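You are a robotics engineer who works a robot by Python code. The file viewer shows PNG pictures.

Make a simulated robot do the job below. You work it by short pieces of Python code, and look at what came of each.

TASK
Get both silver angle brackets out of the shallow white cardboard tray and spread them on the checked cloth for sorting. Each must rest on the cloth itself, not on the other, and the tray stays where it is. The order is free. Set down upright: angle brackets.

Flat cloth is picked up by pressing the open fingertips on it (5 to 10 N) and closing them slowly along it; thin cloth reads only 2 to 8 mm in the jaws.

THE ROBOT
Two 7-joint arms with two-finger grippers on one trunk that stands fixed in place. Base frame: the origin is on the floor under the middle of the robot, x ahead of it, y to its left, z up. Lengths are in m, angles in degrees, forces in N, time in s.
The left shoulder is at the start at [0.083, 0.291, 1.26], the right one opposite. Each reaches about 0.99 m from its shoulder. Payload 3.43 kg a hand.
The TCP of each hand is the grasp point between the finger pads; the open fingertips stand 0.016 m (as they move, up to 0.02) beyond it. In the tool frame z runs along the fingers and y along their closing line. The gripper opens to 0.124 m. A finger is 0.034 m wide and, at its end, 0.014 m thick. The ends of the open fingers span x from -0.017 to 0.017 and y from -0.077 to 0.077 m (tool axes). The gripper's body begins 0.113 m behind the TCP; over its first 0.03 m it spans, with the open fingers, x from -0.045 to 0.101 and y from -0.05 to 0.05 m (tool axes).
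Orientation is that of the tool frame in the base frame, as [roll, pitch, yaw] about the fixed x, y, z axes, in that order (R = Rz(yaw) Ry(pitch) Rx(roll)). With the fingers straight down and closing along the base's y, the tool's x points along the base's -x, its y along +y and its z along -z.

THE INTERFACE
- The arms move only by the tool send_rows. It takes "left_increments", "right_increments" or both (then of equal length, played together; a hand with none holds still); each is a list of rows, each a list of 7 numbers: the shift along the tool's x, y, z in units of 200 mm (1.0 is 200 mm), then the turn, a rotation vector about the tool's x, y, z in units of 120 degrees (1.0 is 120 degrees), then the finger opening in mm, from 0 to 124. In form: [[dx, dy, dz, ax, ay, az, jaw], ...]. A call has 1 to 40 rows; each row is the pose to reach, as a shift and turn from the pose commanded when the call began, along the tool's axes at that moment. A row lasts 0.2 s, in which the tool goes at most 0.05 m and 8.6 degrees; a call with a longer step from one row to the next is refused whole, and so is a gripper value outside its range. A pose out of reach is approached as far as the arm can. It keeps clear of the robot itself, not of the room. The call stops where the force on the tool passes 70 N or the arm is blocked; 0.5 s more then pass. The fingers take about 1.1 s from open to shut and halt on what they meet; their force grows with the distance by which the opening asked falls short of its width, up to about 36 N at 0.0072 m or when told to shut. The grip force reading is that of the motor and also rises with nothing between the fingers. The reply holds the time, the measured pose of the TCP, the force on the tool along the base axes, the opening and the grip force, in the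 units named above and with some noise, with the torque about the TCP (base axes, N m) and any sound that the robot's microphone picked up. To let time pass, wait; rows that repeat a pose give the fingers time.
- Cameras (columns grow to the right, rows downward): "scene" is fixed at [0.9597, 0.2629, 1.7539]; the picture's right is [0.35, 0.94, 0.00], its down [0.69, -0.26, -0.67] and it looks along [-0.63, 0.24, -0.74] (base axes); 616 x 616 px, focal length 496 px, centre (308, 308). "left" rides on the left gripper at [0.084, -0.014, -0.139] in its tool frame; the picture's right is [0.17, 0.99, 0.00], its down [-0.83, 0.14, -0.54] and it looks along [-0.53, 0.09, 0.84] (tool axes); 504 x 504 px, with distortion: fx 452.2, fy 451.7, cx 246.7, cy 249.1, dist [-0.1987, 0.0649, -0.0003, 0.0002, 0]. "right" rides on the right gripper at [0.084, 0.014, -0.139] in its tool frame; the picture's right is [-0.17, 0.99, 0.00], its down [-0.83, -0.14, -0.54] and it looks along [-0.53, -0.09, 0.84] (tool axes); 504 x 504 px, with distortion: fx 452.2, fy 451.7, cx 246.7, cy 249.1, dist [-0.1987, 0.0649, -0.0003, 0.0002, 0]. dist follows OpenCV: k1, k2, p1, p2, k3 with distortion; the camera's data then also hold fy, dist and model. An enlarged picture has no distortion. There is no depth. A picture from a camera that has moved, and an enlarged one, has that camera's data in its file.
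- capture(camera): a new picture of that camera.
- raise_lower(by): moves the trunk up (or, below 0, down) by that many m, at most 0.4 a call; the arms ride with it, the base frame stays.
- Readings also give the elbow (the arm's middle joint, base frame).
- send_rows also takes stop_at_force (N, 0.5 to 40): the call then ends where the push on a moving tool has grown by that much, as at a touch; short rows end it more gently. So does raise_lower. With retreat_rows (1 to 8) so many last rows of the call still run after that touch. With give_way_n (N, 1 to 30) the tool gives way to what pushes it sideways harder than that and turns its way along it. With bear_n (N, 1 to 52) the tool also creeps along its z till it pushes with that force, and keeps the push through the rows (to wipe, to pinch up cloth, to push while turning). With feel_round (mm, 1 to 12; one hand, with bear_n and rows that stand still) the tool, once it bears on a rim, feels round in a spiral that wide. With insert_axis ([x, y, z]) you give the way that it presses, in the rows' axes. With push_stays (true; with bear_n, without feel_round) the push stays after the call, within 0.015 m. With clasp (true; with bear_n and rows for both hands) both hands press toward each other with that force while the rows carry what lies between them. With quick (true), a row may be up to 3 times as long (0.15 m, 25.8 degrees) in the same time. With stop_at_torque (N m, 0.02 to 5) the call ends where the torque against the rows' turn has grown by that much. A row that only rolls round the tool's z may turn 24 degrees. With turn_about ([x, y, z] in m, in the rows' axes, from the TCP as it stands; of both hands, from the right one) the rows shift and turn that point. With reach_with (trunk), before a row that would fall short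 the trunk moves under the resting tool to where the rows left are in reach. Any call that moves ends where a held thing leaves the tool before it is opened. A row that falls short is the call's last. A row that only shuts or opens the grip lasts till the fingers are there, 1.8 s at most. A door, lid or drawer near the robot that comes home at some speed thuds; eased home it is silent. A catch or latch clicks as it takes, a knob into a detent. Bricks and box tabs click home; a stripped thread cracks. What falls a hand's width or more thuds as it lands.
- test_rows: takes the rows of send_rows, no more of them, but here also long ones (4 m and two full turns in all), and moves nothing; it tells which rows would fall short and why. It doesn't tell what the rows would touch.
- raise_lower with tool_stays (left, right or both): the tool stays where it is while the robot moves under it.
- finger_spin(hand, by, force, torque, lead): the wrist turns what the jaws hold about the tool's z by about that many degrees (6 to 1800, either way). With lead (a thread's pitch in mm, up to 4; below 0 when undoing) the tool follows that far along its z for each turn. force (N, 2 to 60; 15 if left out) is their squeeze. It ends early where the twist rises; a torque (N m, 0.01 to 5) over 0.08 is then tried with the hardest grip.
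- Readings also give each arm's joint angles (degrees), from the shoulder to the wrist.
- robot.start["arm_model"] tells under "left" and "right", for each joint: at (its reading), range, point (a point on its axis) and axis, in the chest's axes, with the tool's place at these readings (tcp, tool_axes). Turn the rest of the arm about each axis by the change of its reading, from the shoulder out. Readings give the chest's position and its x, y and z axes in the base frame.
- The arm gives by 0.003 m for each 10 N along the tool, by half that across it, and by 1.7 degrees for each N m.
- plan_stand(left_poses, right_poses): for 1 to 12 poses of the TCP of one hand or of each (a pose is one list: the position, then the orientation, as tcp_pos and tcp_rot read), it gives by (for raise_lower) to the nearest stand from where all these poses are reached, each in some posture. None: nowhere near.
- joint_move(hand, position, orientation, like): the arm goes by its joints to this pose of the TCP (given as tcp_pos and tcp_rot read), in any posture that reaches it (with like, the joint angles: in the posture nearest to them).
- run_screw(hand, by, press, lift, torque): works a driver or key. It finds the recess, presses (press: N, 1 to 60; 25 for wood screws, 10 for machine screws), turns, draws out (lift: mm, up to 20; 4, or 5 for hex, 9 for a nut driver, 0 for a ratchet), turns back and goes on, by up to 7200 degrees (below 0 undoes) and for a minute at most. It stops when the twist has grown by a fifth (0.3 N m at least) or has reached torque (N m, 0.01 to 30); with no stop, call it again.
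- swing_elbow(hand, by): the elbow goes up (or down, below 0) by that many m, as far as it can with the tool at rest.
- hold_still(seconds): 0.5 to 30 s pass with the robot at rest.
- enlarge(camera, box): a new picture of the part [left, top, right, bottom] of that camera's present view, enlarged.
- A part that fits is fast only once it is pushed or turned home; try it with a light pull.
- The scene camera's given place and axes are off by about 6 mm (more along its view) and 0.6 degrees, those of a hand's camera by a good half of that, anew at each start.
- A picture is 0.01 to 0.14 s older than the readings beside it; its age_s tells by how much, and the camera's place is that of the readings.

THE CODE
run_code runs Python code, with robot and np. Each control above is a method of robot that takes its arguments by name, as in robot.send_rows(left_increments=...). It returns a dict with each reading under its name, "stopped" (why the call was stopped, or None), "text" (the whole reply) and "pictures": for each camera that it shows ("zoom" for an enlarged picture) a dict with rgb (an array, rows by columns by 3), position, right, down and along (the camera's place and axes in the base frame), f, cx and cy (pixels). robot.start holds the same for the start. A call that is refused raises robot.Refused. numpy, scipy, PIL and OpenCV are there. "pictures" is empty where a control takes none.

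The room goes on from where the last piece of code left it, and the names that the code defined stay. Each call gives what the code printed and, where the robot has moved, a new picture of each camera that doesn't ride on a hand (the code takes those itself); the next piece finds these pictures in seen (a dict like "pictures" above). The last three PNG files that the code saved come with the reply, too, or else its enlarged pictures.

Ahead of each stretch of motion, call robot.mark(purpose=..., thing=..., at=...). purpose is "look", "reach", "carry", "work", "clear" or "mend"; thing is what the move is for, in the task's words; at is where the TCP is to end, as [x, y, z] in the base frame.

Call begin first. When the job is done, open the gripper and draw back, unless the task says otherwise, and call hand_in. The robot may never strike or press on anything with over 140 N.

Request:
begin()

```text
The code runs in /workdir/runs/start0.
time_s: 0.0
left_tcp_pos: [0.3629, 0.4669, 1.2493]
left_tcp_rot: [-180.0, -0.1, 180.0]
left_force: [0.3, 0.5, 0.3]
left_moment: [0.0, -0.02, 0.06]
left_opening: 0.1242
left_grasp_force: 0.1
left_joint angles: [36.1, 135.4, 18.5, 120.5, -82.7, 50.7, 129.2]
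left_elbow: [0.0824, 0.5544, 1.543]
right_tcp_pos: [0.426, 0.0768, 1.181]
right_tcp_rot: [180.0, 0.1, -180.0]
right_force: [-0.1, 0.3, -0.5]
right_moment: [0.01, -0.02, 0.01]
right_opening: 0.1239
right_grasp_force: 0.0
right_joint angles: [158.1, -7.9, -90.5, 89.6, -83.6, 37.8, -170.5]
right_elbow: [0.3753, -0.2085, 1.4926]
trunk travel left (down, up): [-0.417, 0.174]
chest position: [0.065, -0.0002, 1.2694]
chest axes: [[0.8672, 0.0, -0.498], [0.0, 1.0, 0.0], [0.498, 0.0, 0.8672]]
at 0 s; pictures: scene
```

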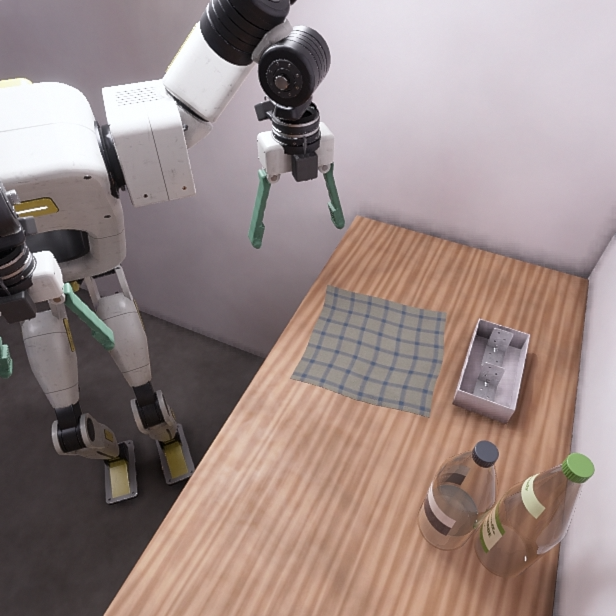

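```python
from PIL import Image
print({k:(v if k not in('pictures','text') else '') for k,v in robot.start.items()})
S=robot.start['pictures']['scene']
print({k:v for k,v in S.items() if k!='rgb'})
z=robot.enlarge(camera='scene',box=[435,310,555,430]); Z=z['pictures']['zoom']
print({k:v for k,v in Z.items() if k!='rgb'}, Z['rgb'].shape)
Image.fromarray(Z['rgb']).save('z.png')
L=robot.capture(camera='left')['pictures']['left']
Image.fromarray(L['rgb']).save('l.png')
print({k:v for k,v in L.items() if k!='rgb'})
R=robot.capture(camera='right')['pictures']['right']
Image.fromarray(R['rgb']).save('r.png')
print({k:v for k,v in R.items() if k!='rgb'})
```

```text
{'stopped': None, 'text': '', 'time_s': 0.0, 'left_tcp_pos': [0.3629, 0.4669, 1.2493], 'left_tcp_rot': [-180.0, -0.1, 180.0], 'left_force': [0.3, 0.5, 0.3], 'left_moment': [0.0, -0.02, 0.06], 'left_opening': 0.1242, 'left_grasp_force': 0.1, 'left_joint angles': [36.1, 135.4, 18.5, 120.5, -82.7, 50.7, 129.2], 'left_elbow': [0.0824, 0.5544, 1.543], 'right_tcp_pos': [0.426, 0.0768, 1.181], 'right_tcp_rot': [180.0, 0.1, -180.0], 'right_force': [-0.1, 0.3, -0.5], 'right_moment': [0.01, -0.02, 0.01], 'right_opening': 0.1239, 'right_grasp_force': 0.0, 'right_joint angles': [158.1, -7.9, -90.5, 89.6, -83.6, 37.8, -170.5], 'right_elbow': [0.3753, -0.2085, 1.4926], 'trunk travel left (down, up)': [-0.417, 0.174], 'chest position': [0.065, -0.0002, 1.2694], 'chest axes': [[0.8672, 0.0, -0.498], [0.0, 1.0, 0.0], [0.498, 0.0, 0.8672]], 'pictures': '', 'arm_model': {'left': {'at': [36.07, 135.36, 18.47, 120.49, -82.75, 50.7, 129.17], 'range': [[-66.0, 170.0], [-23.0, 147.0], [-147.0, 147.0], [2.0, 144.0], [-84.0, 84.0], [-115.0, 115.0], [-172.0, 172.0]], 'point': [[0.02, 0.216, 0.0], [0.02, 0.291, 0.0], [-0.0284, 0.3721, 0.0664],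 [-0.1208, 0.5541, 0.245], [0.087, 0.4184, 0.3677], [0.1463, 0.4666, 0.3431], [0.1737, 0.4666, 0.2954]], 'axis': [[0.0, -1.0, 0.0], [0.8083, 0.0, 0.5887], [0.4189, -0.7026, -0.5752], [0.6485, 0.6749, -0.3522], [0.0384, -0.4911, -0.8703], [-0.6723, 0.6316, -0.3861], [-0.498, -0.0001, 0.8672]], 'slides': [False, False, False, False, False, False, False], 'tcp': [0.2684, 0.4666, 0.1306], 'tool_axes': [[-0.8672, 0.0, -0.498], [-0.0001, 1.0, 0.0001], [0.498, 0.0001, -0.8672]]}, 'right': {'at': [158.15, -7.93, -90.5, 89.56, -83.65, 37.85, -170.51], 'range': [[-66.0, 170.0], [-23.0, 147.0], [-147.0, 147.0], [2.0, 144.0], [-84.0, 84.0], [-115.0, 115.0], [-172.0, 172.0]], 'point': [[0.02, -0.2161, 0.0], [0.02, -0.291, 0.0], [0.0626, -0.275, 0.1061], [0.1605, -0.2061, 0.3495], [0.1612, 0.0707, 0.3449], [0.2349, 0.0788, 0.3142], [0.2624, 0.0788, 0.2665]], 'axis': [[0.0, -1.0, 0.0], [0.9281, 0.0, -0.3722], [0.3687, 0.138, 0.9193], [-0.9286, 0.0087, 0.3711], [0.369, 0.1304, 0.9202], [-0.1428, 0.9863, -0.0825], [0.4988, -0.0002, -0.8667]], 'slides': [False, False, False, False, False, False, False], 'tcp': [0.3572, 0.0787, 0.1018], 'tool_axes': [[-0.8667, -0.0001, -0.4988], [0.0001, 1.0, -0.0002], [0.4988, -0.0002, -0.8667]]}}}
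{'position': array([0.9597, 0.2629, 1.7539]), 'right': array([0.3489, 0.9372, 0.    ]), 'down': array([ 0.6921, -0.2576, -0.6743]), 'along': array([-0.6319,  0.2352, -0.7384]), 'f': 496.5, 'cx': 308.0, 'cy': 308.0, 'age_s': 0.115}
{'position': array([0.9597, 0.2629, 1.7539]), 'right': array([0.3489, 0.9372, 0.    ]), 'down': array([ 0.6921, -0.2576, -0.6743]), 'along': array([-0.6319,  0.2352, -0.7384]), 'f': 2548.6, 'cx': -651.9, 'cy': -10.3, 'age_s': 0.115} (616, 616, 3)
{'position': array([0.28  , 0.4515, 1.3882]), 'right': array([-1.652e-01,  9.863e-01,  9.000e-04]), 'down': array([0.8308, 0.1387, 0.539 ]), 'along': array([ 0.5315,  0.0897, -0.8423]), 'f': 452.2, 'cx': 246.7, 'cy': 249.1, 'fy': 451.7, 'dist': array([-0.1987,  0.0649, -0.0003,  0.0002,  0.    ]), 'model': 'radial', 'age_s': 0.086}
{'position': array([0.344 , 0.093 , 1.3175]), 'right': array([1.651e-01, 9.863e-01, 3.000e-04]), 'down': array([ 0.8295, -0.1391,  0.5409]), 'along': array([ 0.5335, -0.089 , -0.8411]), 'f': 452.2, 'cx': 246.7, 'cy': 249.1, 'fy': 451.7, 'dist': array([-0.1987,  0.0649, -0.0003,  0.0002,  0.    ]), 'model': 'radial', 'age_s': 0.094}
at 0 s; pictures: z.png, l.png, r.png
```

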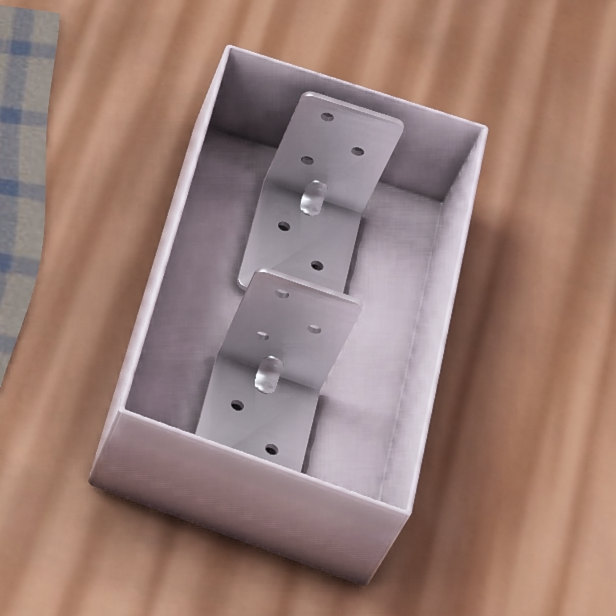

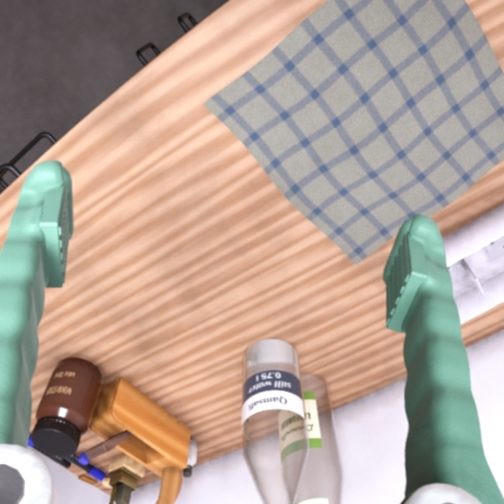

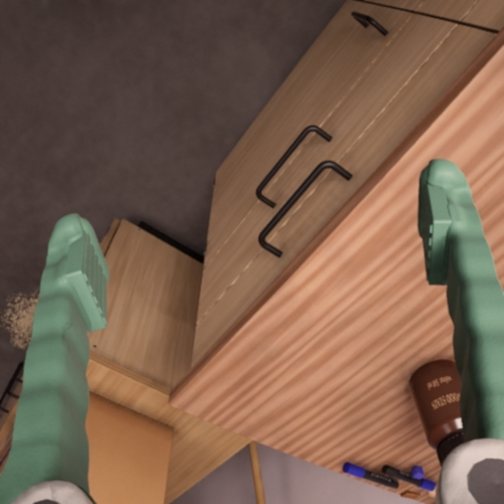

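```python
import cv2
from scipy.spatial.transform import Rotation as Rot
def ray(P,u,v):
    if 'dist' in P:
        K=np.array([[P['f'],0,P['cx']],[0,P['fy'],P['cy']],[0,0,1]])
        x,y=cv2.undistortPointsIter(np.array([[[u,v]]],float),K,np.array(P['dist']),None,None,(3,100,1e-9))[0,0]
    else:
        x,y=(u-P['cx'])/P['f'],(v-P['cy'])/P['f']
    d=P['along']+x*P['right']+y*P['down']
    return np.array(P['position']),d/np.linalg.norm(d)
def tri(*rs):
    A=np.zeros((3,3));b=np.zeros(3)
    for o,d in rs:
        M=np.eye(3)-np.outer(d,d);A+=M;b+=M@o
    p=np.linalg.solve(A,b)
    return p.round(4),[round(float(np.linalg.norm(np.cross(p-o,d))),4) for o,d in rs]
def onz(P,u,v,z):
    o,d=ray(P,u,v);return (o+d*(z-o[2])/d[2]).round(4)
def proj(P,p):
    q=np.array(p)-P['position'];x,y=q@P['right']/(q@P['along']),q@P['down']/(q@P['along'])
    if 'dist' in P:
        k1,k2,p1,p2,k3=P['dist'];r=x*x+y*y;s=1+k1*r+k2*r*r
        return np.array([P['cx']+P['f']*(x*s+2*p1*x*y+p2*(r+2*x*x)),P['cy']+P['fy']*(y*s+p1*(r+2*y*y)+2*p2*x*y)])
    return np.array([P['cx']+P['f']*x,P['cy']+P['f']*y])
print(tri(ray(S,291,378),ray(L,206,103)))
print(tri(ray(S,430,416),ray(L,355,264)))
Zc=robot.enlarge(camera='scene',box=[280,270,460,450])['pictures']['zoom']
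Image.fromarray(Zc['rgb']).save('zc.png')
ZL=robot.enlarge(camera='left',box=[324,170,504,350])['pictures']['zoom']
Image.fromarray(ZL['rgb']).save('zl.png')
Image.fromarray(S['rgb']).resize((1232,1232),Image.LANCZOS).save('s.png')
```

```text
(array([0.4073, 0.4305, 0.9114]), [0.001, 0.001])
(array([0.5828, 0.6493, 0.9095]), [0.0039, 0.0039])
at 0 s; pictures: zc.png, zl.png, s.png
```

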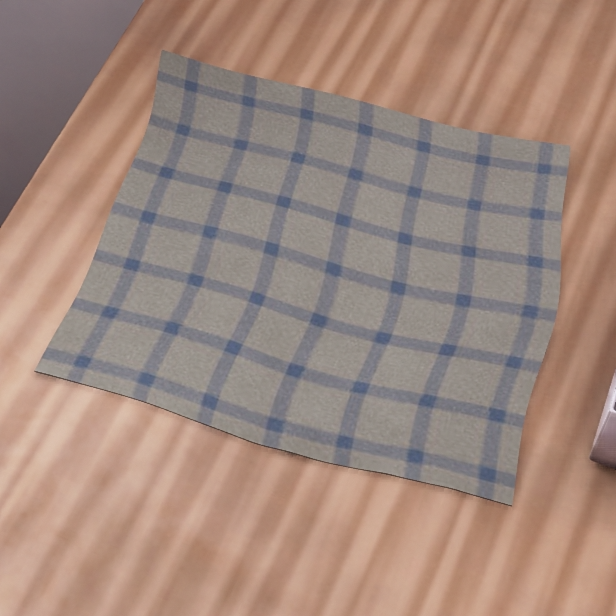

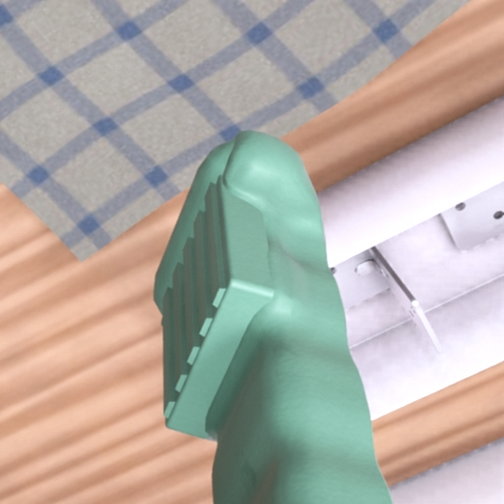

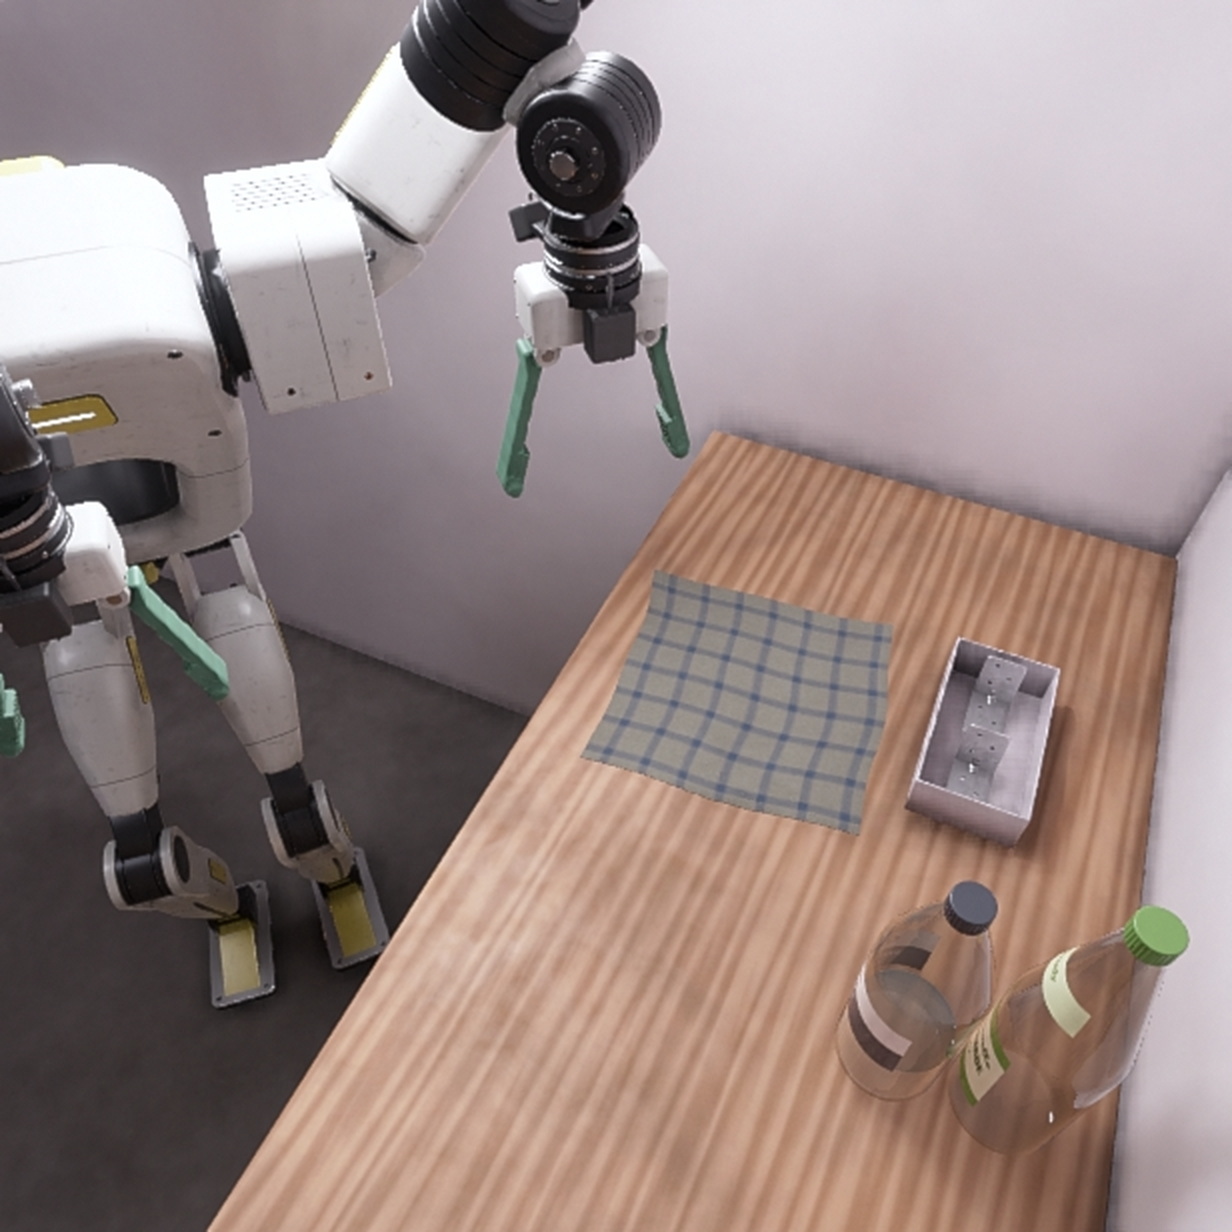

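```python
zt=0.909
print('cloth',[onz(Zc,*p,zt) for p in [(162,51),(570,146),(512,505),(35,372)]])
print('table corners',[onz(S,p[0]/2,p[1]/2,zt) for p in [(712,432),(1177,560),(1110,1230),(208,1230)]])
print('tray bottom',[onz(Z,*p,zt) for p in [(89,483),(367,586)]])
for h in (0.045,0.05,0.055,0.06,0.065):
    print(h,[onz(Z,*p,zt+h) for p in [(121,408),(411,513),(487,127),(229,45)]])
print('bend1',[onz(Z,*p,zt+.004) for p in [(217,355),(321,391)]])
print('bend2',[onz(Z,*p,zt+.004) for p in [(264,178),(362,213)]], onz(Z,237,288,zt+.004))
for h in (0.05,0.06,0.065,0.07):
    print(h,[onz(Z,*p,zt+h) for p in [(256,267),(364,301),(304,90),(406,122)]])
print('bottles',onz(S,447,520,zt),onz(S,505,548,zt))
print(tri(ray(Z,256,267),ray(ZL,415,300)),tri(ray(Z,364,301),ray(ZL,441,352)))
```

```text
cloth [array([0.1824, 0.6019, 0.909 ]), array([0.3607, 0.8237, 0.909 ]), array([0.5848, 0.6514, 0.909 ]), array([0.407 , 0.4299, 0.909 ])]
table corners [array([-0.0408,  0.7774,  0.909 ]), array([0.3881, 1.2029, 0.909 ]), array([0.9375, 0.6594, 0.909 ]), array([0.7057, 0.0368, 0.909 ])]
tray bottom [array([0.5741, 0.708 , 0.909 ]), array([0.6481, 0.7811, 0.909 ])]
0.045 [array([0.5711, 0.7124, 0.954 ]), array([0.6456, 0.7858, 0.954 ]), array([0.5067, 0.9238, 0.954 ]), array([0.4325, 0.8509, 0.954 ])]
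0.05 [array([0.5735, 0.7096, 0.959 ]), array([0.6476, 0.7825, 0.959 ]), array([0.5096, 0.9197, 0.959 ]), array([0.4358, 0.8472, 0.959 ])]
0.055 [array([0.576 , 0.7068, 0.964 ]), array([0.6496, 0.7792, 0.964 ]), array([0.5124, 0.9156, 0.964 ]), array([0.4391, 0.8435, 0.964 ])]
0.06 [array([0.5784, 0.704 , 0.969 ]), array([0.6515, 0.776 , 0.969 ]), array([0.5152, 0.9114, 0.969 ]), array([0.4424, 0.8399, 0.969 ])]
0.065 [array([0.5808, 0.7012, 0.974 ]), array([0.6535, 0.7727, 0.974 ]), array([0.5181, 0.9073, 0.974 ]), array([0.4457, 0.8362, 0.974 ])]
bend1 [array([0.5431, 0.7843, 0.913 ]), array([0.5717, 0.8129, 0.913 ])]
bend2 [array([0.4739, 0.8528, 0.913 ]), array([0.5037, 0.8802, 0.913 ])] [0.5181 0.8102 0.913 ]
0.05 [array([0.5364, 0.7927, 0.959 ]), array([0.5643, 0.822 , 0.959 ]), array([0.4673, 0.8621, 0.959 ]), array([0.496 , 0.8907, 0.959 ])]
0.06 [array([0.5417, 0.786 , 0.969 ]), array([0.5693, 0.815 , 0.969 ]), array([0.4735, 0.8545, 0.969 ]), array([0.5018, 0.8828, 0.969 ])]
0.065 [array([0.5444, 0.7827, 0.974 ]), array([0.5717, 0.8115, 0.974 ]), array([0.4766, 0.8508, 0.974 ]), array([0.5048, 0.8789, 0.974 ])]
0.07 [array([0.547 , 0.7794, 0.979 ]), array([0.5742, 0.808 , 0.979 ]), array([0.4797, 0.847 , 0.979 ]), array([0.5077, 0.8749, 0.979 ])]
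bottles [0.7632 0.582  0.909 ] [0.8336 0.646  0.909 ]
(array([0.5421, 0.7835, 0.9677]), [0.0028, 0.0028]) (array([0.5698, 0.8116, 0.9669]), [0.004, 0.004])
at 0 s; pictures: none, as the robot has not moved
```

```python
ZF=robot.enlarge(camera='scene',box=[230,120,370,260])['pictures']['zoom']
Image.fromarray(ZF['rgb']).resize((1232,1232),Image.LANCZOS).save('zf.png')
ZF2=robot.enlarge(camera='scene',box=[0,250,130,380])['pictures']['zoom']
Image.fromarray(ZF2['rgb']).save('zf2.png')
Z2=robot.enlarge(camera='scene',box=[470,312,540,382])['pictures']['zoom']
Image.fromarray(Z2['rgb']).save('z2.png')
```

```text
at 0 s; pictures: zf.png, zf2.png, z2.png
```

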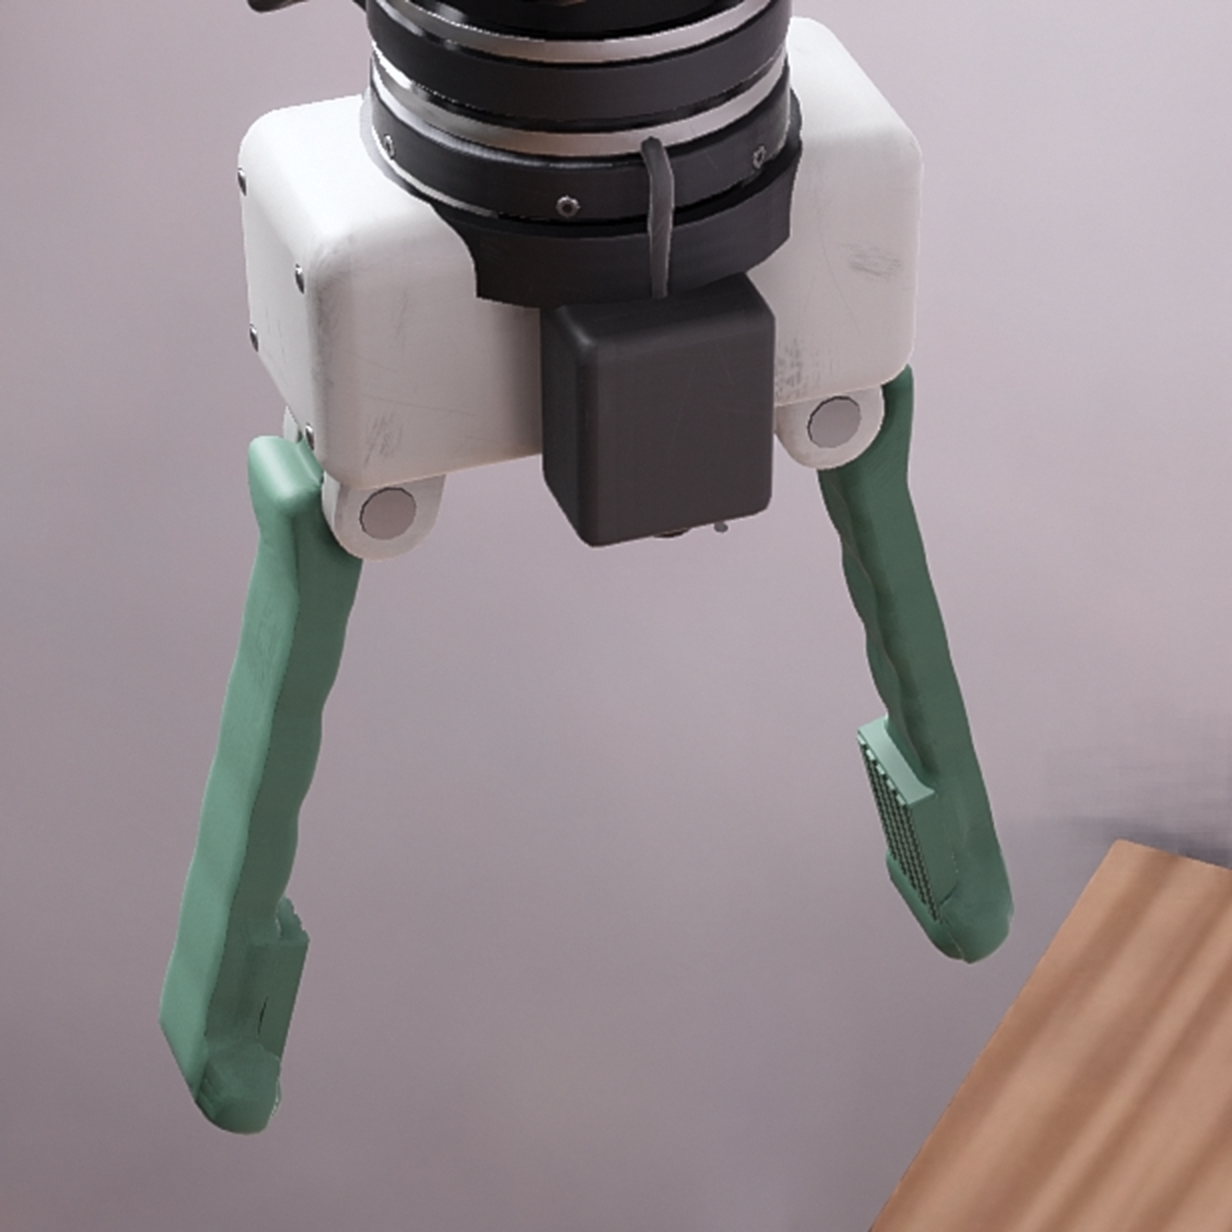

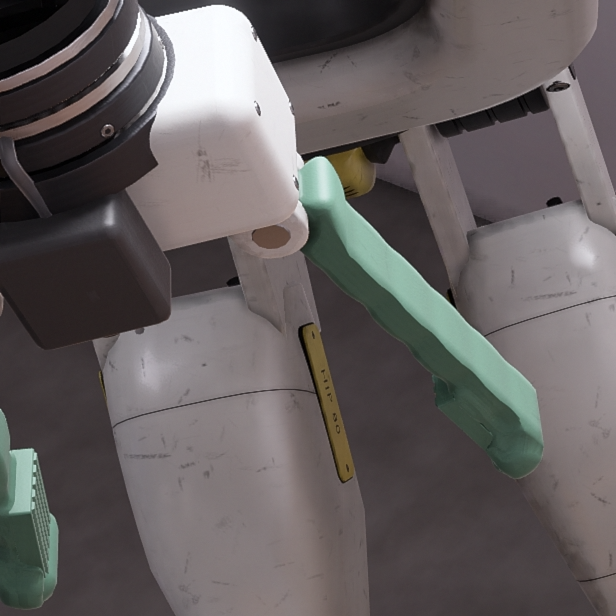

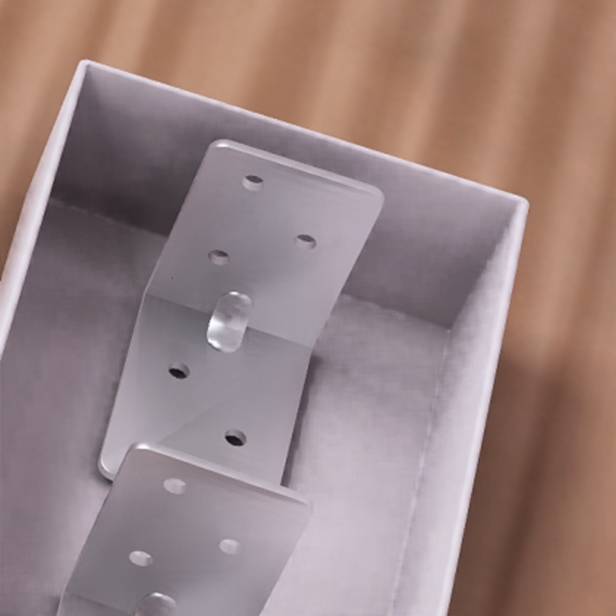

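```python
tcp0=np.array(robot.start['left_tcp_pos'])
def onx(P,u,v,x):
    o,d=ray(P,u,v);return (o+d*(x-o[0])/d[0])
for n,p,dx in [('padtopA',(308,935),.012),('padbotA',(280,1055),.012),('hingeA',(388,513),.02),('tipA',(240,1133),.012),('outA',(200,1085),.012),('padtopB',(912,803),.012),('padbotB',(940,922),.012),('padtopBfar',(857,730),-.012),('padbotBfar',(889,862),-.012),('hingeB',(834,421),.02),('tipB',(970,963),.012),('outB',(1012,915),.012)]:
    print(n,(onx(ZF,p[0]/2,p[1]/2,tcp0[0]+dx)-tcp0).round(4))
def Rm(rpy): return Rot.from_euler('xyz',rpy,degrees=True)
def row(p0,R0,p,R,jaw):
    d=R0.inv().apply(np.array(p)-p0)/0.2
    a=(R0.inv()*R).as_rotvec(degrees=True)/120
    return [*map(float,d),*map(float,a),float(jaw)]
R0=Rm([180,0,180])
for yaw in (225,135):
    for p in ([0.556,0.799,0.96],[0.488,0.868,0.96],[0.42,0.59,0.96],[0.34,0.66,0.96]):
        p=np.array(p)
        t=robot.test_rows(left_increments=[row(tcp0,R0,p+[0,0,.1],Rm([180,0,yaw]),30),row(tcp0,R0,p,Rm([180,0,yaw]),30)])
        print(yaw,p,t['text'])
```

```text
padtopA [ 0.012  -0.056   0.0319]
padbotA [ 0.012  -0.0628  0.0072]
hingeA [ 0.02   -0.0396  0.1169]
tipA [ 0.012  -0.0713 -0.0083]
outA [ 0.012  -0.0776  0.0047]
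padtopB [0.012  0.0567 0.0305]
padbotB [0.012  0.0634 0.002 ]
padtopBfar [-0.012   0.0558  0.0303]
padbotBfar [-0.012   0.0632 -0.0014]
hingeB [0.02   0.0362 0.117 ]
tipB [ 0.012   0.07   -0.0093]
outB [ 0.012   0.078  -0.0003]
225 [0.556 0.799 0.96 ] every row is in reach
225 [0.488 0.868 0.96 ] every row is in reach
225 [0.42 0.59 0.96] every row is in reach
225 [0.34 0.66 0.96] every row is in reach
135 [0.556 0.799 0.96 ] every row is in reach
135 [0.488 0.868 0.96 ] every row is in reach
135 [0.42 0.59 0.96] every row is in reach
135 [0.34 0.66 0.96] every row is in reach
at 0 s; pictures: scene
```

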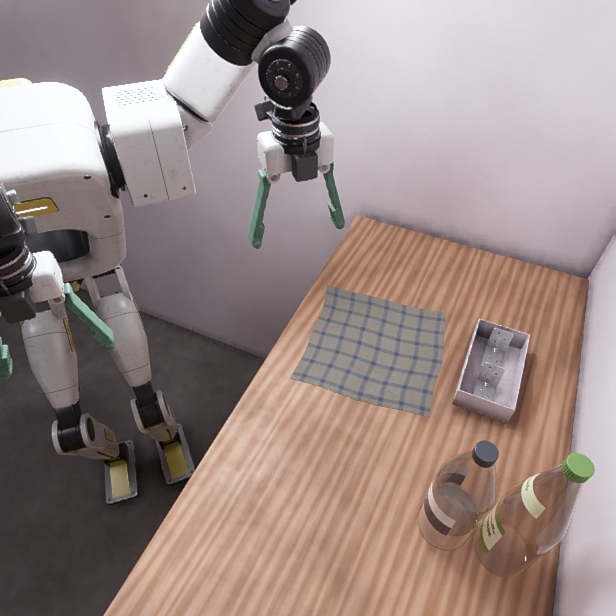

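```python
from math import comb
cmd={'p':tcp0.copy(),'R':Rm([180,0,180]),'j':124.}
def bez(C,n=400):
    C=np.array(C,float);k=len(C)-1;t=np.linspace(0,1,n)[:,None]
    return sum(comb(k,i)*t**i*(1-t)**(k-i)*C[i] for i in range(k+1))
def plan(pts,R=None,jaw=None,step=0.04,nmin=3,jaw_span=(0,.9),rot_span=(0,.9)):
    R=cmd['R'] if R is None else R; jaw=cmd['j'] if jaw is None else jaw
    s=np.r_[0,np.cumsum(np.linalg.norm(np.diff(pts,axis=0),axis=1))]
    rv=(cmd['R'].inv()*R).as_rotvec(degrees=True)
    n=int(max(nmin,np.ceil(1.5*s[-1]/step),np.ceil(1.5*np.linalg.norm(rv)/(rot_span[1]-rot_span[0])/7.5)))
    rows=[]
    for i in range(1,n+1):
        t=i/n;u=3*t*t-2*t**3
        p=np.array([np.interp(u*s[-1],s,pts[:,k]) for k in range(3)])
        ur=np.clip((u-rot_span[0])/(rot_span[1]-rot_span[0]),0,1);uj=np.clip((u-jaw_span[0])/(jaw_span[1]-jaw_span[0]),0,1)
        rows.append(row(cmd['p'],cmd['R'],p,cmd['R']*Rot.from_rotvec(rv*ur,degrees=True),cmd['j']+(jaw-cmd['j'])*uj))
    return rows,dict(p=pts[-1].copy(),R=R,j=jaw)
def show(r):
    print({k:v for k,v in r.items() if k.startswith('left') or k in('stopped','time_s','chest position') or 'sound' in k})
def go(rows,end,**kw):
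    r=robot.send_rows(left_increments=rows,**kw)
    if r['stopped'] is None: cmd.update(end)
    else: print('STOPPED',r['text'])
    show(r);return r
pre=np.array([0.555,0.799,1.02])
rows,end=plan(bez([cmd['p'],[0.53,0.76,1.2],pre]),Rm([180,0,225.5]),26)
print(len(rows),robot.test_rows(left_increments=rows)['text'])
robot.mark(purpose='reach',thing='silver angle bracket (near one)',at=[0.555,0.799,0.955])
r=go(rows,end)
L1=robot.capture(camera='left')['pictures']['left']
Image.fromarray(L1['rgb']).resize((1008,1008),Image.LANCZOS).save('l1.png')
ZL1=robot.enlarge(camera='left',box=[130,100,370,340])['pictures']['zoom']
Image.fromarray(ZL1['rgb']).resize((1008,1008),Image.LANCZOS).save('zl1.png')
ZS1=robot.enlarge(camera='scene',box=[440,280,580,420])['pictures']['zoom']
Image.fromarray(ZS1['rgb']).resize((1232,1232),Image.LANCZOS).save('zs1.png')
```

```text
18 every row is in reach
{'stopped': None, 'time_s': 4.0, 'left_tcp_pos': [0.5558, 0.7985, 1.0216], 'left_tcp_rot': [179.9, -0.1, -134.7], 'left_force': [-0.8, 0.0, -0.2], 'left_moment': [0.02, -0.06, 0.02], 'left_opening': 0.0265, 'left_grasp_force': 0.0, 'left_joint angles': [-33.8, 134.4, 4.3, 37.1, -54.5, 61.7, 133.5], 'left_elbow': [0.3429, 0.5645, 1.3533], "left joints allow a turn about the tool's z of": [360.0, -50.0], 'chest position': [0.0648, -0.0002, 1.2699]}
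at 4 s; pictures: scene, l1.png, zl1.png, zs1.png
```

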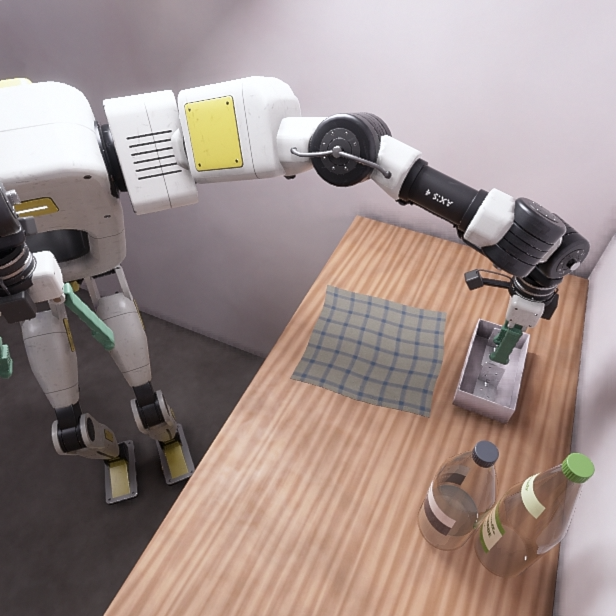

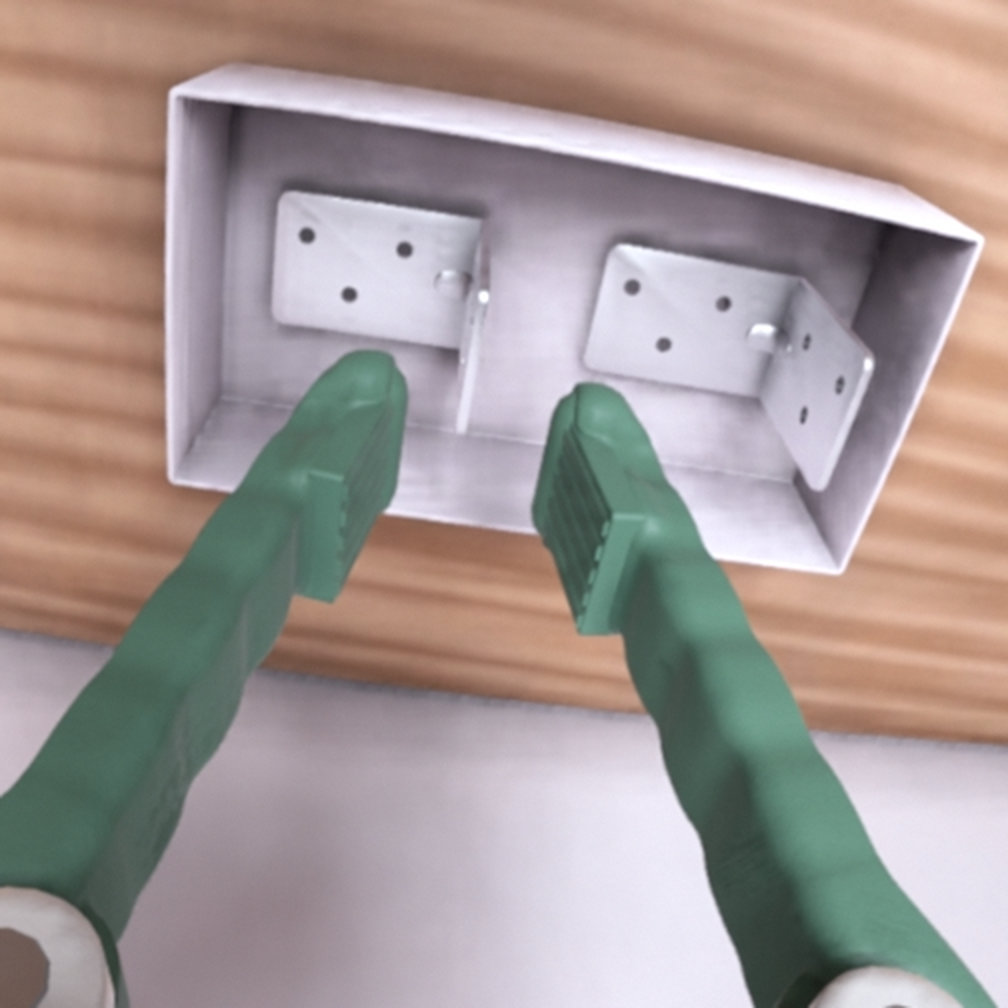

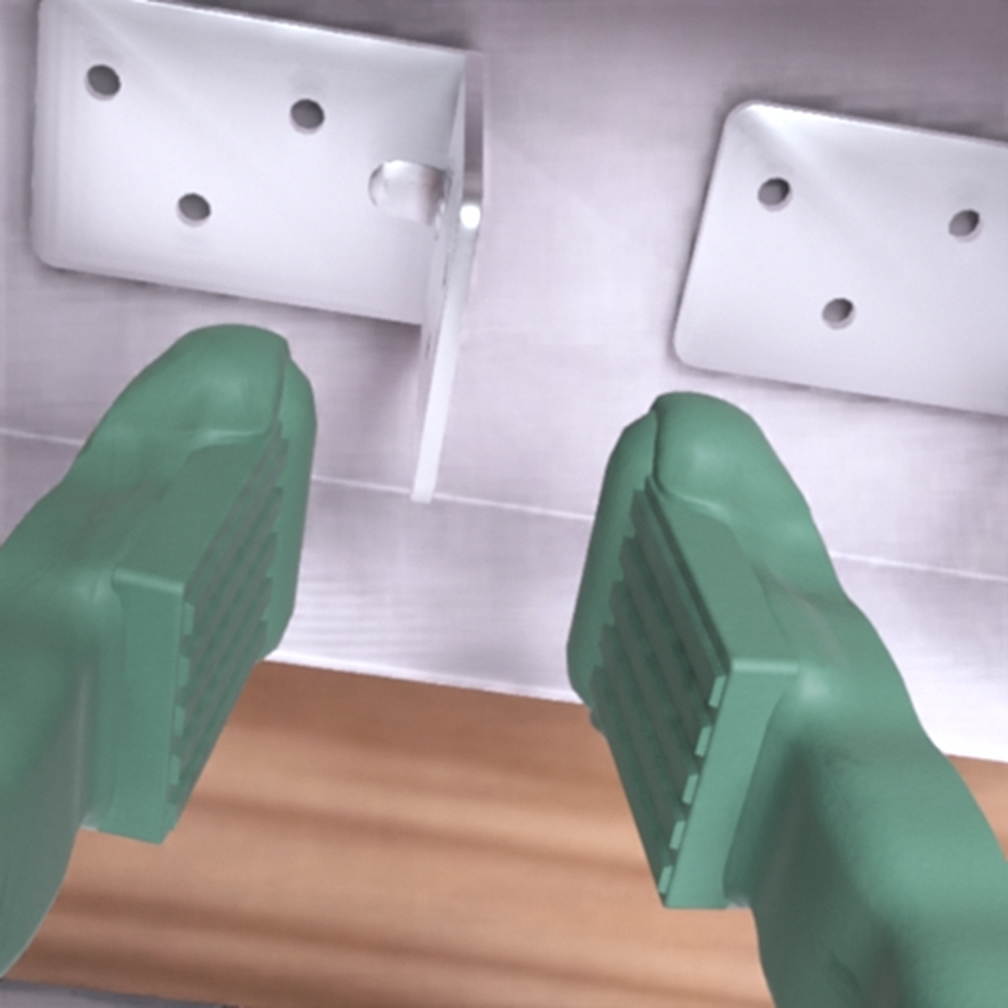

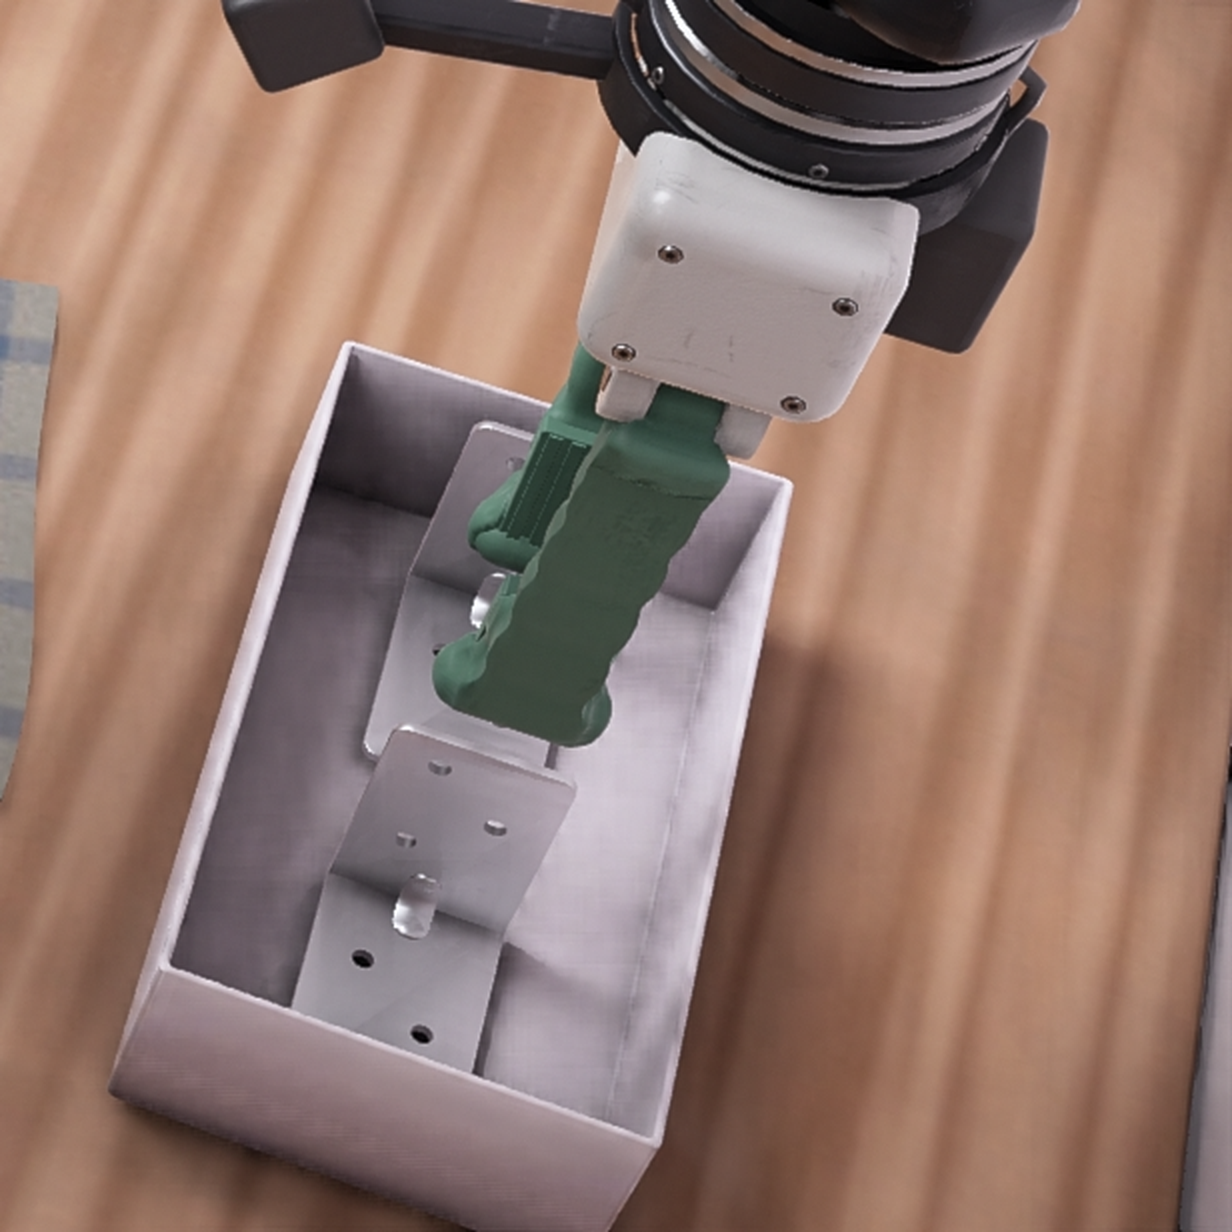

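```python
tcp1=np.array(r['left_tcp_pos']);R1=Rm(r['left_tcp_rot'])
def T(p): return (R1.inv().apply(p-tcp1)*1000).round(1)
prs={'rimNL':((121,408),(171,93)),'rimNR':((411,513),(169,481)),'rimFR':((487,127),(842,573)),'rimFL':((229,45),(982,240)),
'b1topL':((257,267),(485,293)),'b1topR':((363,300),(461,432)),'b2topL':((304,90),(875,356)),'b2topR':((405,121),(821,495)),
'b1hole':((237,405),(405,249)),'b1hole2':((271,449),(349,294)),'b2hole':((284,226),(724,303)),'b2hole2':((317,265),(664,344)),
'b2up1':((327,117),(839,384)),'b2up2':((358,151),(803,414)),'b2up3':((307,160),(806,342))}
for k,(a,b) in prs.items():
    p,e=tri(ray(Z,*a),ray(L1,b[0]/2,b[1]/2));print(k,p,e,T(p))
print('left-left', [ (lambda x:(x,T(x[0])))(tri(ray(ZL,*a),ray(L1,b[0]/2,b[1]/2))) for a,b in [((415,300),(485,293)),((441,352),(461,432)),((460,207),(632,287)),((498,215),(664,344))]])
# fingers
k=504/1008
for n,a,b in [('far pad top near',(543,430),(732,660)),('far pad top far',(596,444),(668,908)),('near tip',(440,680),(245,335))]:
    p,e=tri(ray(ZS1,a[0]/2,a[1]/2),ray(ZL1,b[0]*k,b[1]*k));print(n,e,T(p))
for n,b,zz in [('padtop L',(183,583),.025),('padtop R',(732,660),.025),('padtop Lf',(162,843),.025),('padtop Rf',(668,908),.025),('tipL',(316,420),-.008),('tipL',(295,610),-.008),('tipR',(606,460),-.008),('tipR',(568,650),-.008)]:
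    print(n,T(onz(ZL1,b[0]*k,b[1]*k,tcp1[2]+zz)))
```

```text
rimNL [0.5751 0.7096 0.9609] [0.0012, 0.0012] [ 49.5 -76.4  60.7]
rimNR [0.6474 0.7817 0.9588] [0.0008, 0.0008] [-52.6 -77.   62.6]
rimFR [0.5116 0.9155 0.9605] [0.0023, 0.0023] [-52.2 113.6  61.2]
rimFL [0.4491 0.8314 0.9794] [0.0007, 0.0007] [51.6 98.9 42.5]
b1topL [0.5449 0.7828 0.9747] [0.0002, 0.0002] [18.7 -3.4 46.9]
b1topR [0.5706 0.8101 0.9729] [0.0018, 0.0018] [-18.7  -2.4  48.7]
b2topL [0.4809 0.8436 0.9807] [0.0017, 0.0017] [20.6 84.9 41.1]
b2topR [0.5063 0.8743 0.9764] [0.0021, 0.0021] [-19.1  88.4  45.3]
b1hole [0.5676 0.7764 0.9168] [0.0003, 0.0003] [  7.2 -24.1 104.8]
b1hole2 [0.5887 0.7778 0.916 ] [0.0002, 0.0002] [ -8.6 -38.1 105.5]
b2hole [0.503  0.8392 0.922 ] [0.0006, 0.0006] [ 8.  66.  99.7]
b2hole2 [0.5234 0.8413 0.9203] [0.0007, 0.0007] [ -7.8  53.  101.4]
b2up1 [0.4899 0.8516 0.9707] [0.0017, 0.0017] [ 8.5 84.1 51.1]
b2up2 [0.5003 0.8639 0.9557] [0.0018, 0.0018] [-7.6 85.3 66. ]
b2up3 [0.4901 0.8514 0.9442] [0.0011, 0.0011] [ 8.5 83.8 77.6]
left-left [((array([0.5487, 0.7886, 0.9562]), [0.0003, 0.0003]), array([11.9, -2. , 65.4])), ((array([0.5753, 0.8149, 0.957 ]), [0.0001, 0.0001]), array([-25.5,  -2.4,  64.6])), ((array([0.5233, 0.827 , 0.9027]), [0.0003, 0.0003]), array([  2.4,  42.9, 119. ])), ((array([0.5247, 0.8484, 0.9026]), [0.0004, 0.0004]), array([-13.8,  57. , 119.1]))]
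far pad top near [0.002, 0.002] [ 14.8  17.1 -30.9]
far pad top far [0.0014, 0.0014] [  2.9  12.9 -39.9]
near tip [0.0008, 0.0008] [ 17.4 -22.6   7.6]
padtop L [ 13.  -23.1 -25. ]
padtop R [ 13.2  17.4 -24.9]
padtop Lf [-11.2 -22.9 -25.1]
padtop Rf [-11.2  18.1 -25. ]
tipL [ 11.  -15.8   8. ]
tipL [ -9.  -15.5   8. ]
tipR [11.3 10.2  8. ]
tipR [-9.1 10.7  8. ]
at 4 s; pictures: none, as the robot has not moved
```

```python
from scipy.optimize import least_squares
def adj(P,e):
    Q=dict(P);B=np.c_[P['right'],P['down'],P['along']]
    Q['position']=P['position']+B@e[:3]
    B2=B@Rot.from_rotvec(e[3:]).as_matrix()
    Q['right'],Q['down'],Q['along']=B2.T
    return Q
names=dict(zt=.905,tx=.541,ty=.815,ta=np.pi*.75,tl=.195,tw=.104,zr=.957,b1x=.556,b1y=.799,b1a=np.pi*.75,b2x=.488,b2y=.868,b2a=np.pi*.75,bw=.04,bh=.06,h1=.022,h2=.035,h3=.049,hw=.008,py=.02,px=.012,pz=-.025,qy=.056,qz=-.03,sx=.016,sy=.05,sz=-.13,hx=.02,hy=.038,hz=-.117,c1x=.407,c1y=.43,c2x=.584,c2y=.651)
keys=list(names)
def model(x):
    m=dict(zip(keys,x[12:]));g=type('g',(),m)
    def fr(cx,cy,a,l,w,z): return np.array([cx+l*np.cos(a)+w*np.sin(a),cy+l*np.sin(a)-w*np.cos(a),z])
    tr=lambda l,w,z:fr(g.tx,g.ty,g.ta,l*g.tl/2,w*g.tw/2,z)
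    z0=g.zt+.0015;t=.0025
    b1=lambda l,w,z:fr(g.b1x,g.b1y,g.b1a,l,w,z0+z)
    b2=lambda l,w,z:fr(g.b2x,g.b2y,g.b2a,l,w,z0+z)
    H=lambda u,v:(u/2,v/2)
    O=[(tr(-1,-1,g.zr),[(Z,(121,408)),(L1,H(171,93))]),(tr(-1,1,g.zr),[(Z,(411,513)),(L1,H(169,481))]),(tr(1,1,g.zr),[(Z,(487,127)),(L1,H(842,573))]),(tr(1,-1,g.zr),[(Z,(229,45)),(L1,H(982,240))]),
    (tr(-1,-1,g.zt),[(Z,(89,483)),(L1,H(231,63))]),(tr(-1,1,g.zt),[(Z,(367,586))]),(tr(1,-1,g.zt),[(L1,H(899,185))]),
    (b1(t/2-g.h1,-g.hw,t),[(Z,(237,405)),(L1,H(405,249))]),(b1(t/2-g.h2,g.hw,t),[(Z,(271,449)),(L1,H(349,294))]),(b1(t/2-g.h3,-g.hw,t),[(L1,H(307,235))]),
    (b2(t/2-g.h1,-g.hw,t),[(Z,(284,226)),(L1,H(724,303))]),(b2(t/2-g.h2,g.hw,t),[(Z,(317,265)),(L1,H(664,345)),(ZL,(498,215))]),(b2(t/2-g.h3,-g.hw,t),[(L1,H(632,287)),(ZL,(460,207))]),
    (b2(-t/2,-g.hw,g.h3),[(Z,(327,117)),(L1,H(840,385))]),(b2(-t/2,g.hw,g.h2),[(Z,(358,151)),(L1,H(804,415))]),(b2(-t/2,-g.hw,g.h1),[(Z,(307,160)),(L1,H(807,343))]),
    (b1(-t/2,-g.hw,g.h3),[(Z,(282,293))]),(b1(-t/2,g.hw,g.h2),[(Z,(314,329))]),(b1(-t/2,-g.hw,g.h1),[(Z,(263,335))]),
    (b1(0,-g.bw/2,g.bh),[(Z,(256,266)),(L1,H(485,292))]),(b1(0,g.bw/2,g.bh),[(Z,(364,300)),(L1,H(461,434)),(ZL,(441,353))]),
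    (b2(0,-g.bw/2,g.bh),[(Z,(304,90)),(L1,H(873,356))]),(b2(0,g.bw/2,g.bh),[(Z,(406,121)),(L1,H(821,495))]),
    (b1(-t/2,-g.bw/2,t),[(Z,(217,355)),(L1,H(482,218))]),(b1(-t/2,g.bw/2,t),[(Z,(321,391)),(L1,H(459,349))]),
    (b2(-t/2,-g.bw/2,t),[(Z,(264,178)),(L1,H(801,277))]),(b2(-t/2,g.bw/2,t),[(Z,(362,213)),(L1,H(758,398))]),
    (np.array([g.c1x,g.c1y,g.zt+.002]),[(Zc,(35,372)),(L,(206,103))]),(np.array([g.c2x,g.c2y,g.zt+.002]),[(Zc,(512,505)),(ZL,(83,262))])]
    t1=lambda *p:tcp1+R1.apply(p);t0=lambda *p:tcp0+R0.apply(p)
    O+=[(t1(g.px,-g.py,g.pz),[(ZL1,H(183,583))]),(t1(g.px,g.py,g.pz),[(ZL1,H(732,660)),(ZS1,H(543,430))]),(t1(-g.px,-g.py,g.pz),[(ZL1,H(162,843))]),(t1(-g.px,g.py,g.pz),[(ZL1,H(668,908))]),
    (t0(-g.px,-g.qy,g.qz),[(ZF,H(308,935)),(L,(62,287))]),(t0(-g.px,g.qy,g.qz),[(ZF,H(912,803)),(L,(389,330))]),(t0(g.px,g.qy,g.qz),[(ZF,H(857,730)),(ZL,(231,279))]),
    (t1(g.sx,-g.sy,g.sz),[(ZS1,H(623,352))]),(t1(-g.sx,-g.sy,g.sz),[(ZS1,H(793,404))]),
    (t0(-g.hx,-g.hy,g.hz),[(ZF,H(388,513))]),(t0(-g.hx,g.hy,g.hz),[(ZF,H(834,421))]),
    (t0(-g.sx,-g.sy,g.sz),[(ZF,H(309,438))]),(t0(g.sx,-g.sy,g.sz),[(ZF,H(253,338))])]
    return O
def res(x):
    out=[]
    for p,obs in model(x):
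        for P,uv in obs:
            sc=abs(P['position'][0]-.9597)<1e-3
            Q=adj(P,x[:6] if sc else x[6:12])
            out+=list((proj(Q,p)-uv)/P['f']/(0.0007 if sc else 0.002))
    out+=list(x[:3]/[.005,.005,.009])+list(x[3:6]/np.radians(.5))+list(x[6:9]/.003)+list(x[9:12]/np.radians(.3))
    return np.array(out)
x0=np.r_[np.zeros(12),list(names.values())]
sol=least_squares(res,x0,loss='soft_l1',x_scale=.01)
sd=np.sqrt(np.diag(np.linalg.inv(sol.jac.T@sol.jac)))
print(sol.x[:12].round(4),np.sqrt(np.mean(sol.fun**2)),np.abs(sol.fun).max())
M=dict(zip(keys,sol.x[12:]))
for kx,v,s in zip(keys,sol.x[12:],sd[12:]): print(kx,round(v,4),round(s,4))
print(T(np.array([M['b1x'],M['b1y'],M['zt']+.0015+M['bh']])),T(np.array([M['b2x'],M['b2y'],M['zt']+.0015+M['bh']])),np.degrees([M['ta'],M['b1a'],M['b2a']]))
ax=np.array([np.cos(M['ta']),np.sin(M['ta'])]);print('gap outer',M['tl']/2-ax@np.array([M['b2x']-M['tx'],M['b2y']-M['ty']]))
eS,eL=sol.x[:6],sol.x[6:12]
```

```text
[-0.0007  0.0023  0.0062 -0.0035  0.0012 -0.0027  0.0032 -0.0016 -0.0029
 -0.0024 -0.0018 -0.0003] 1.3108902766378838 11.626909153991104
zt 0.9025 0.0041
tx 0.5424 0.0004
ty 0.814 0.0007
ta 2.3614 0.0028
tl 0.1944 0.0008
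tw 0.1036 0.0005
zr 0.9539 0.004
b1x 0.5571 0.0004
b1y 0.7996 0.0006
b1a 2.3669 0.0087
b2x 0.4892 0.0004
b2y 0.8672 0.0007
b2a 2.3673 0.0086
bw 0.0402 0.0004
bh 0.0603 0.0005
h1 0.023 0.0003
h2 0.0376 0.0004
h3 0.0516 0.0004
hw 0.008 0.0002
py 0.0213 0.0003
px 0.0127 0.0002
pz -0.0216 0.0039
qy 0.0557 0.0004
qz -0.0236 0.0039
sx 0.0151 0.0003
sy 0.0505 0.0006
sz -0.1222 0.0039
hx 0.0143 0.0018
hy 0.0382 0.0004
hz -0.1055 0.004
c1x 0.4089 0.0018
c1y 0.4305 0.001
c2x 0.5862 0.0009
c2y 0.6513 0.0009
[-1.8 -0.2 57.3] [-2.1 95.6 57.4] [135.29874205 135.61242753 135.63387561]
gap outer 0.02191856117943068
at 4 s; pictures: none, as the robot has not moved
```

```python
g1=np.array([0.5567,0.7998,0.950])
robot.mark(purpose='reach',thing='silver angle bracket (near one)',at=g1.tolist())
rows,end=plan(bez([cmd['p'],g1]),None,20,step=0.025)
rows.append(rows[-1][:6]+[0.]);end['j']=0.
r=go(rows,end)
def look(tag,box=None):
    Lp=robot.capture(camera='left')['pictures']['left']
    Image.fromarray(Lp['rgb']).resize((1008,1008),Image.LANCZOS).save(f'l{tag}.png')
    Zp=None
    if box:
        Zp=robot.enlarge(camera='scene',box=box)['pictures']['zoom']
        Image.fromarray(Zp['rgb']).save(f'zs{tag}.png')
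    return Lp,Zp
L2,ZS2=look(2,[435,310,555,430])
```

```text
{'stopped': None, 'time_s': 6.3, 'left_tcp_pos': [0.5572, 0.8, 0.9504], 'left_tcp_rot': [-180.0, 0.0, -134.7], 'left_force': [0.4, -1.4, 0.1], 'left_moment': [0.03, 0.0, -0.01], 'left_opening': 0.0022, 'left_grasp_force': 31.8, 'left_joint angles': [-41.7, 131.7, 11.7, 37.1, -49.4, 56.1, 137.3], 'left_elbow': [0.3401, 0.5723, 1.3142], "left joints allow a turn about the tool's z of": [360.0, -50.0], 'chest position': [0.0649, -0.0002, 1.2699]}
at 6 s; pictures: scene, l2.png, zs2.png
```

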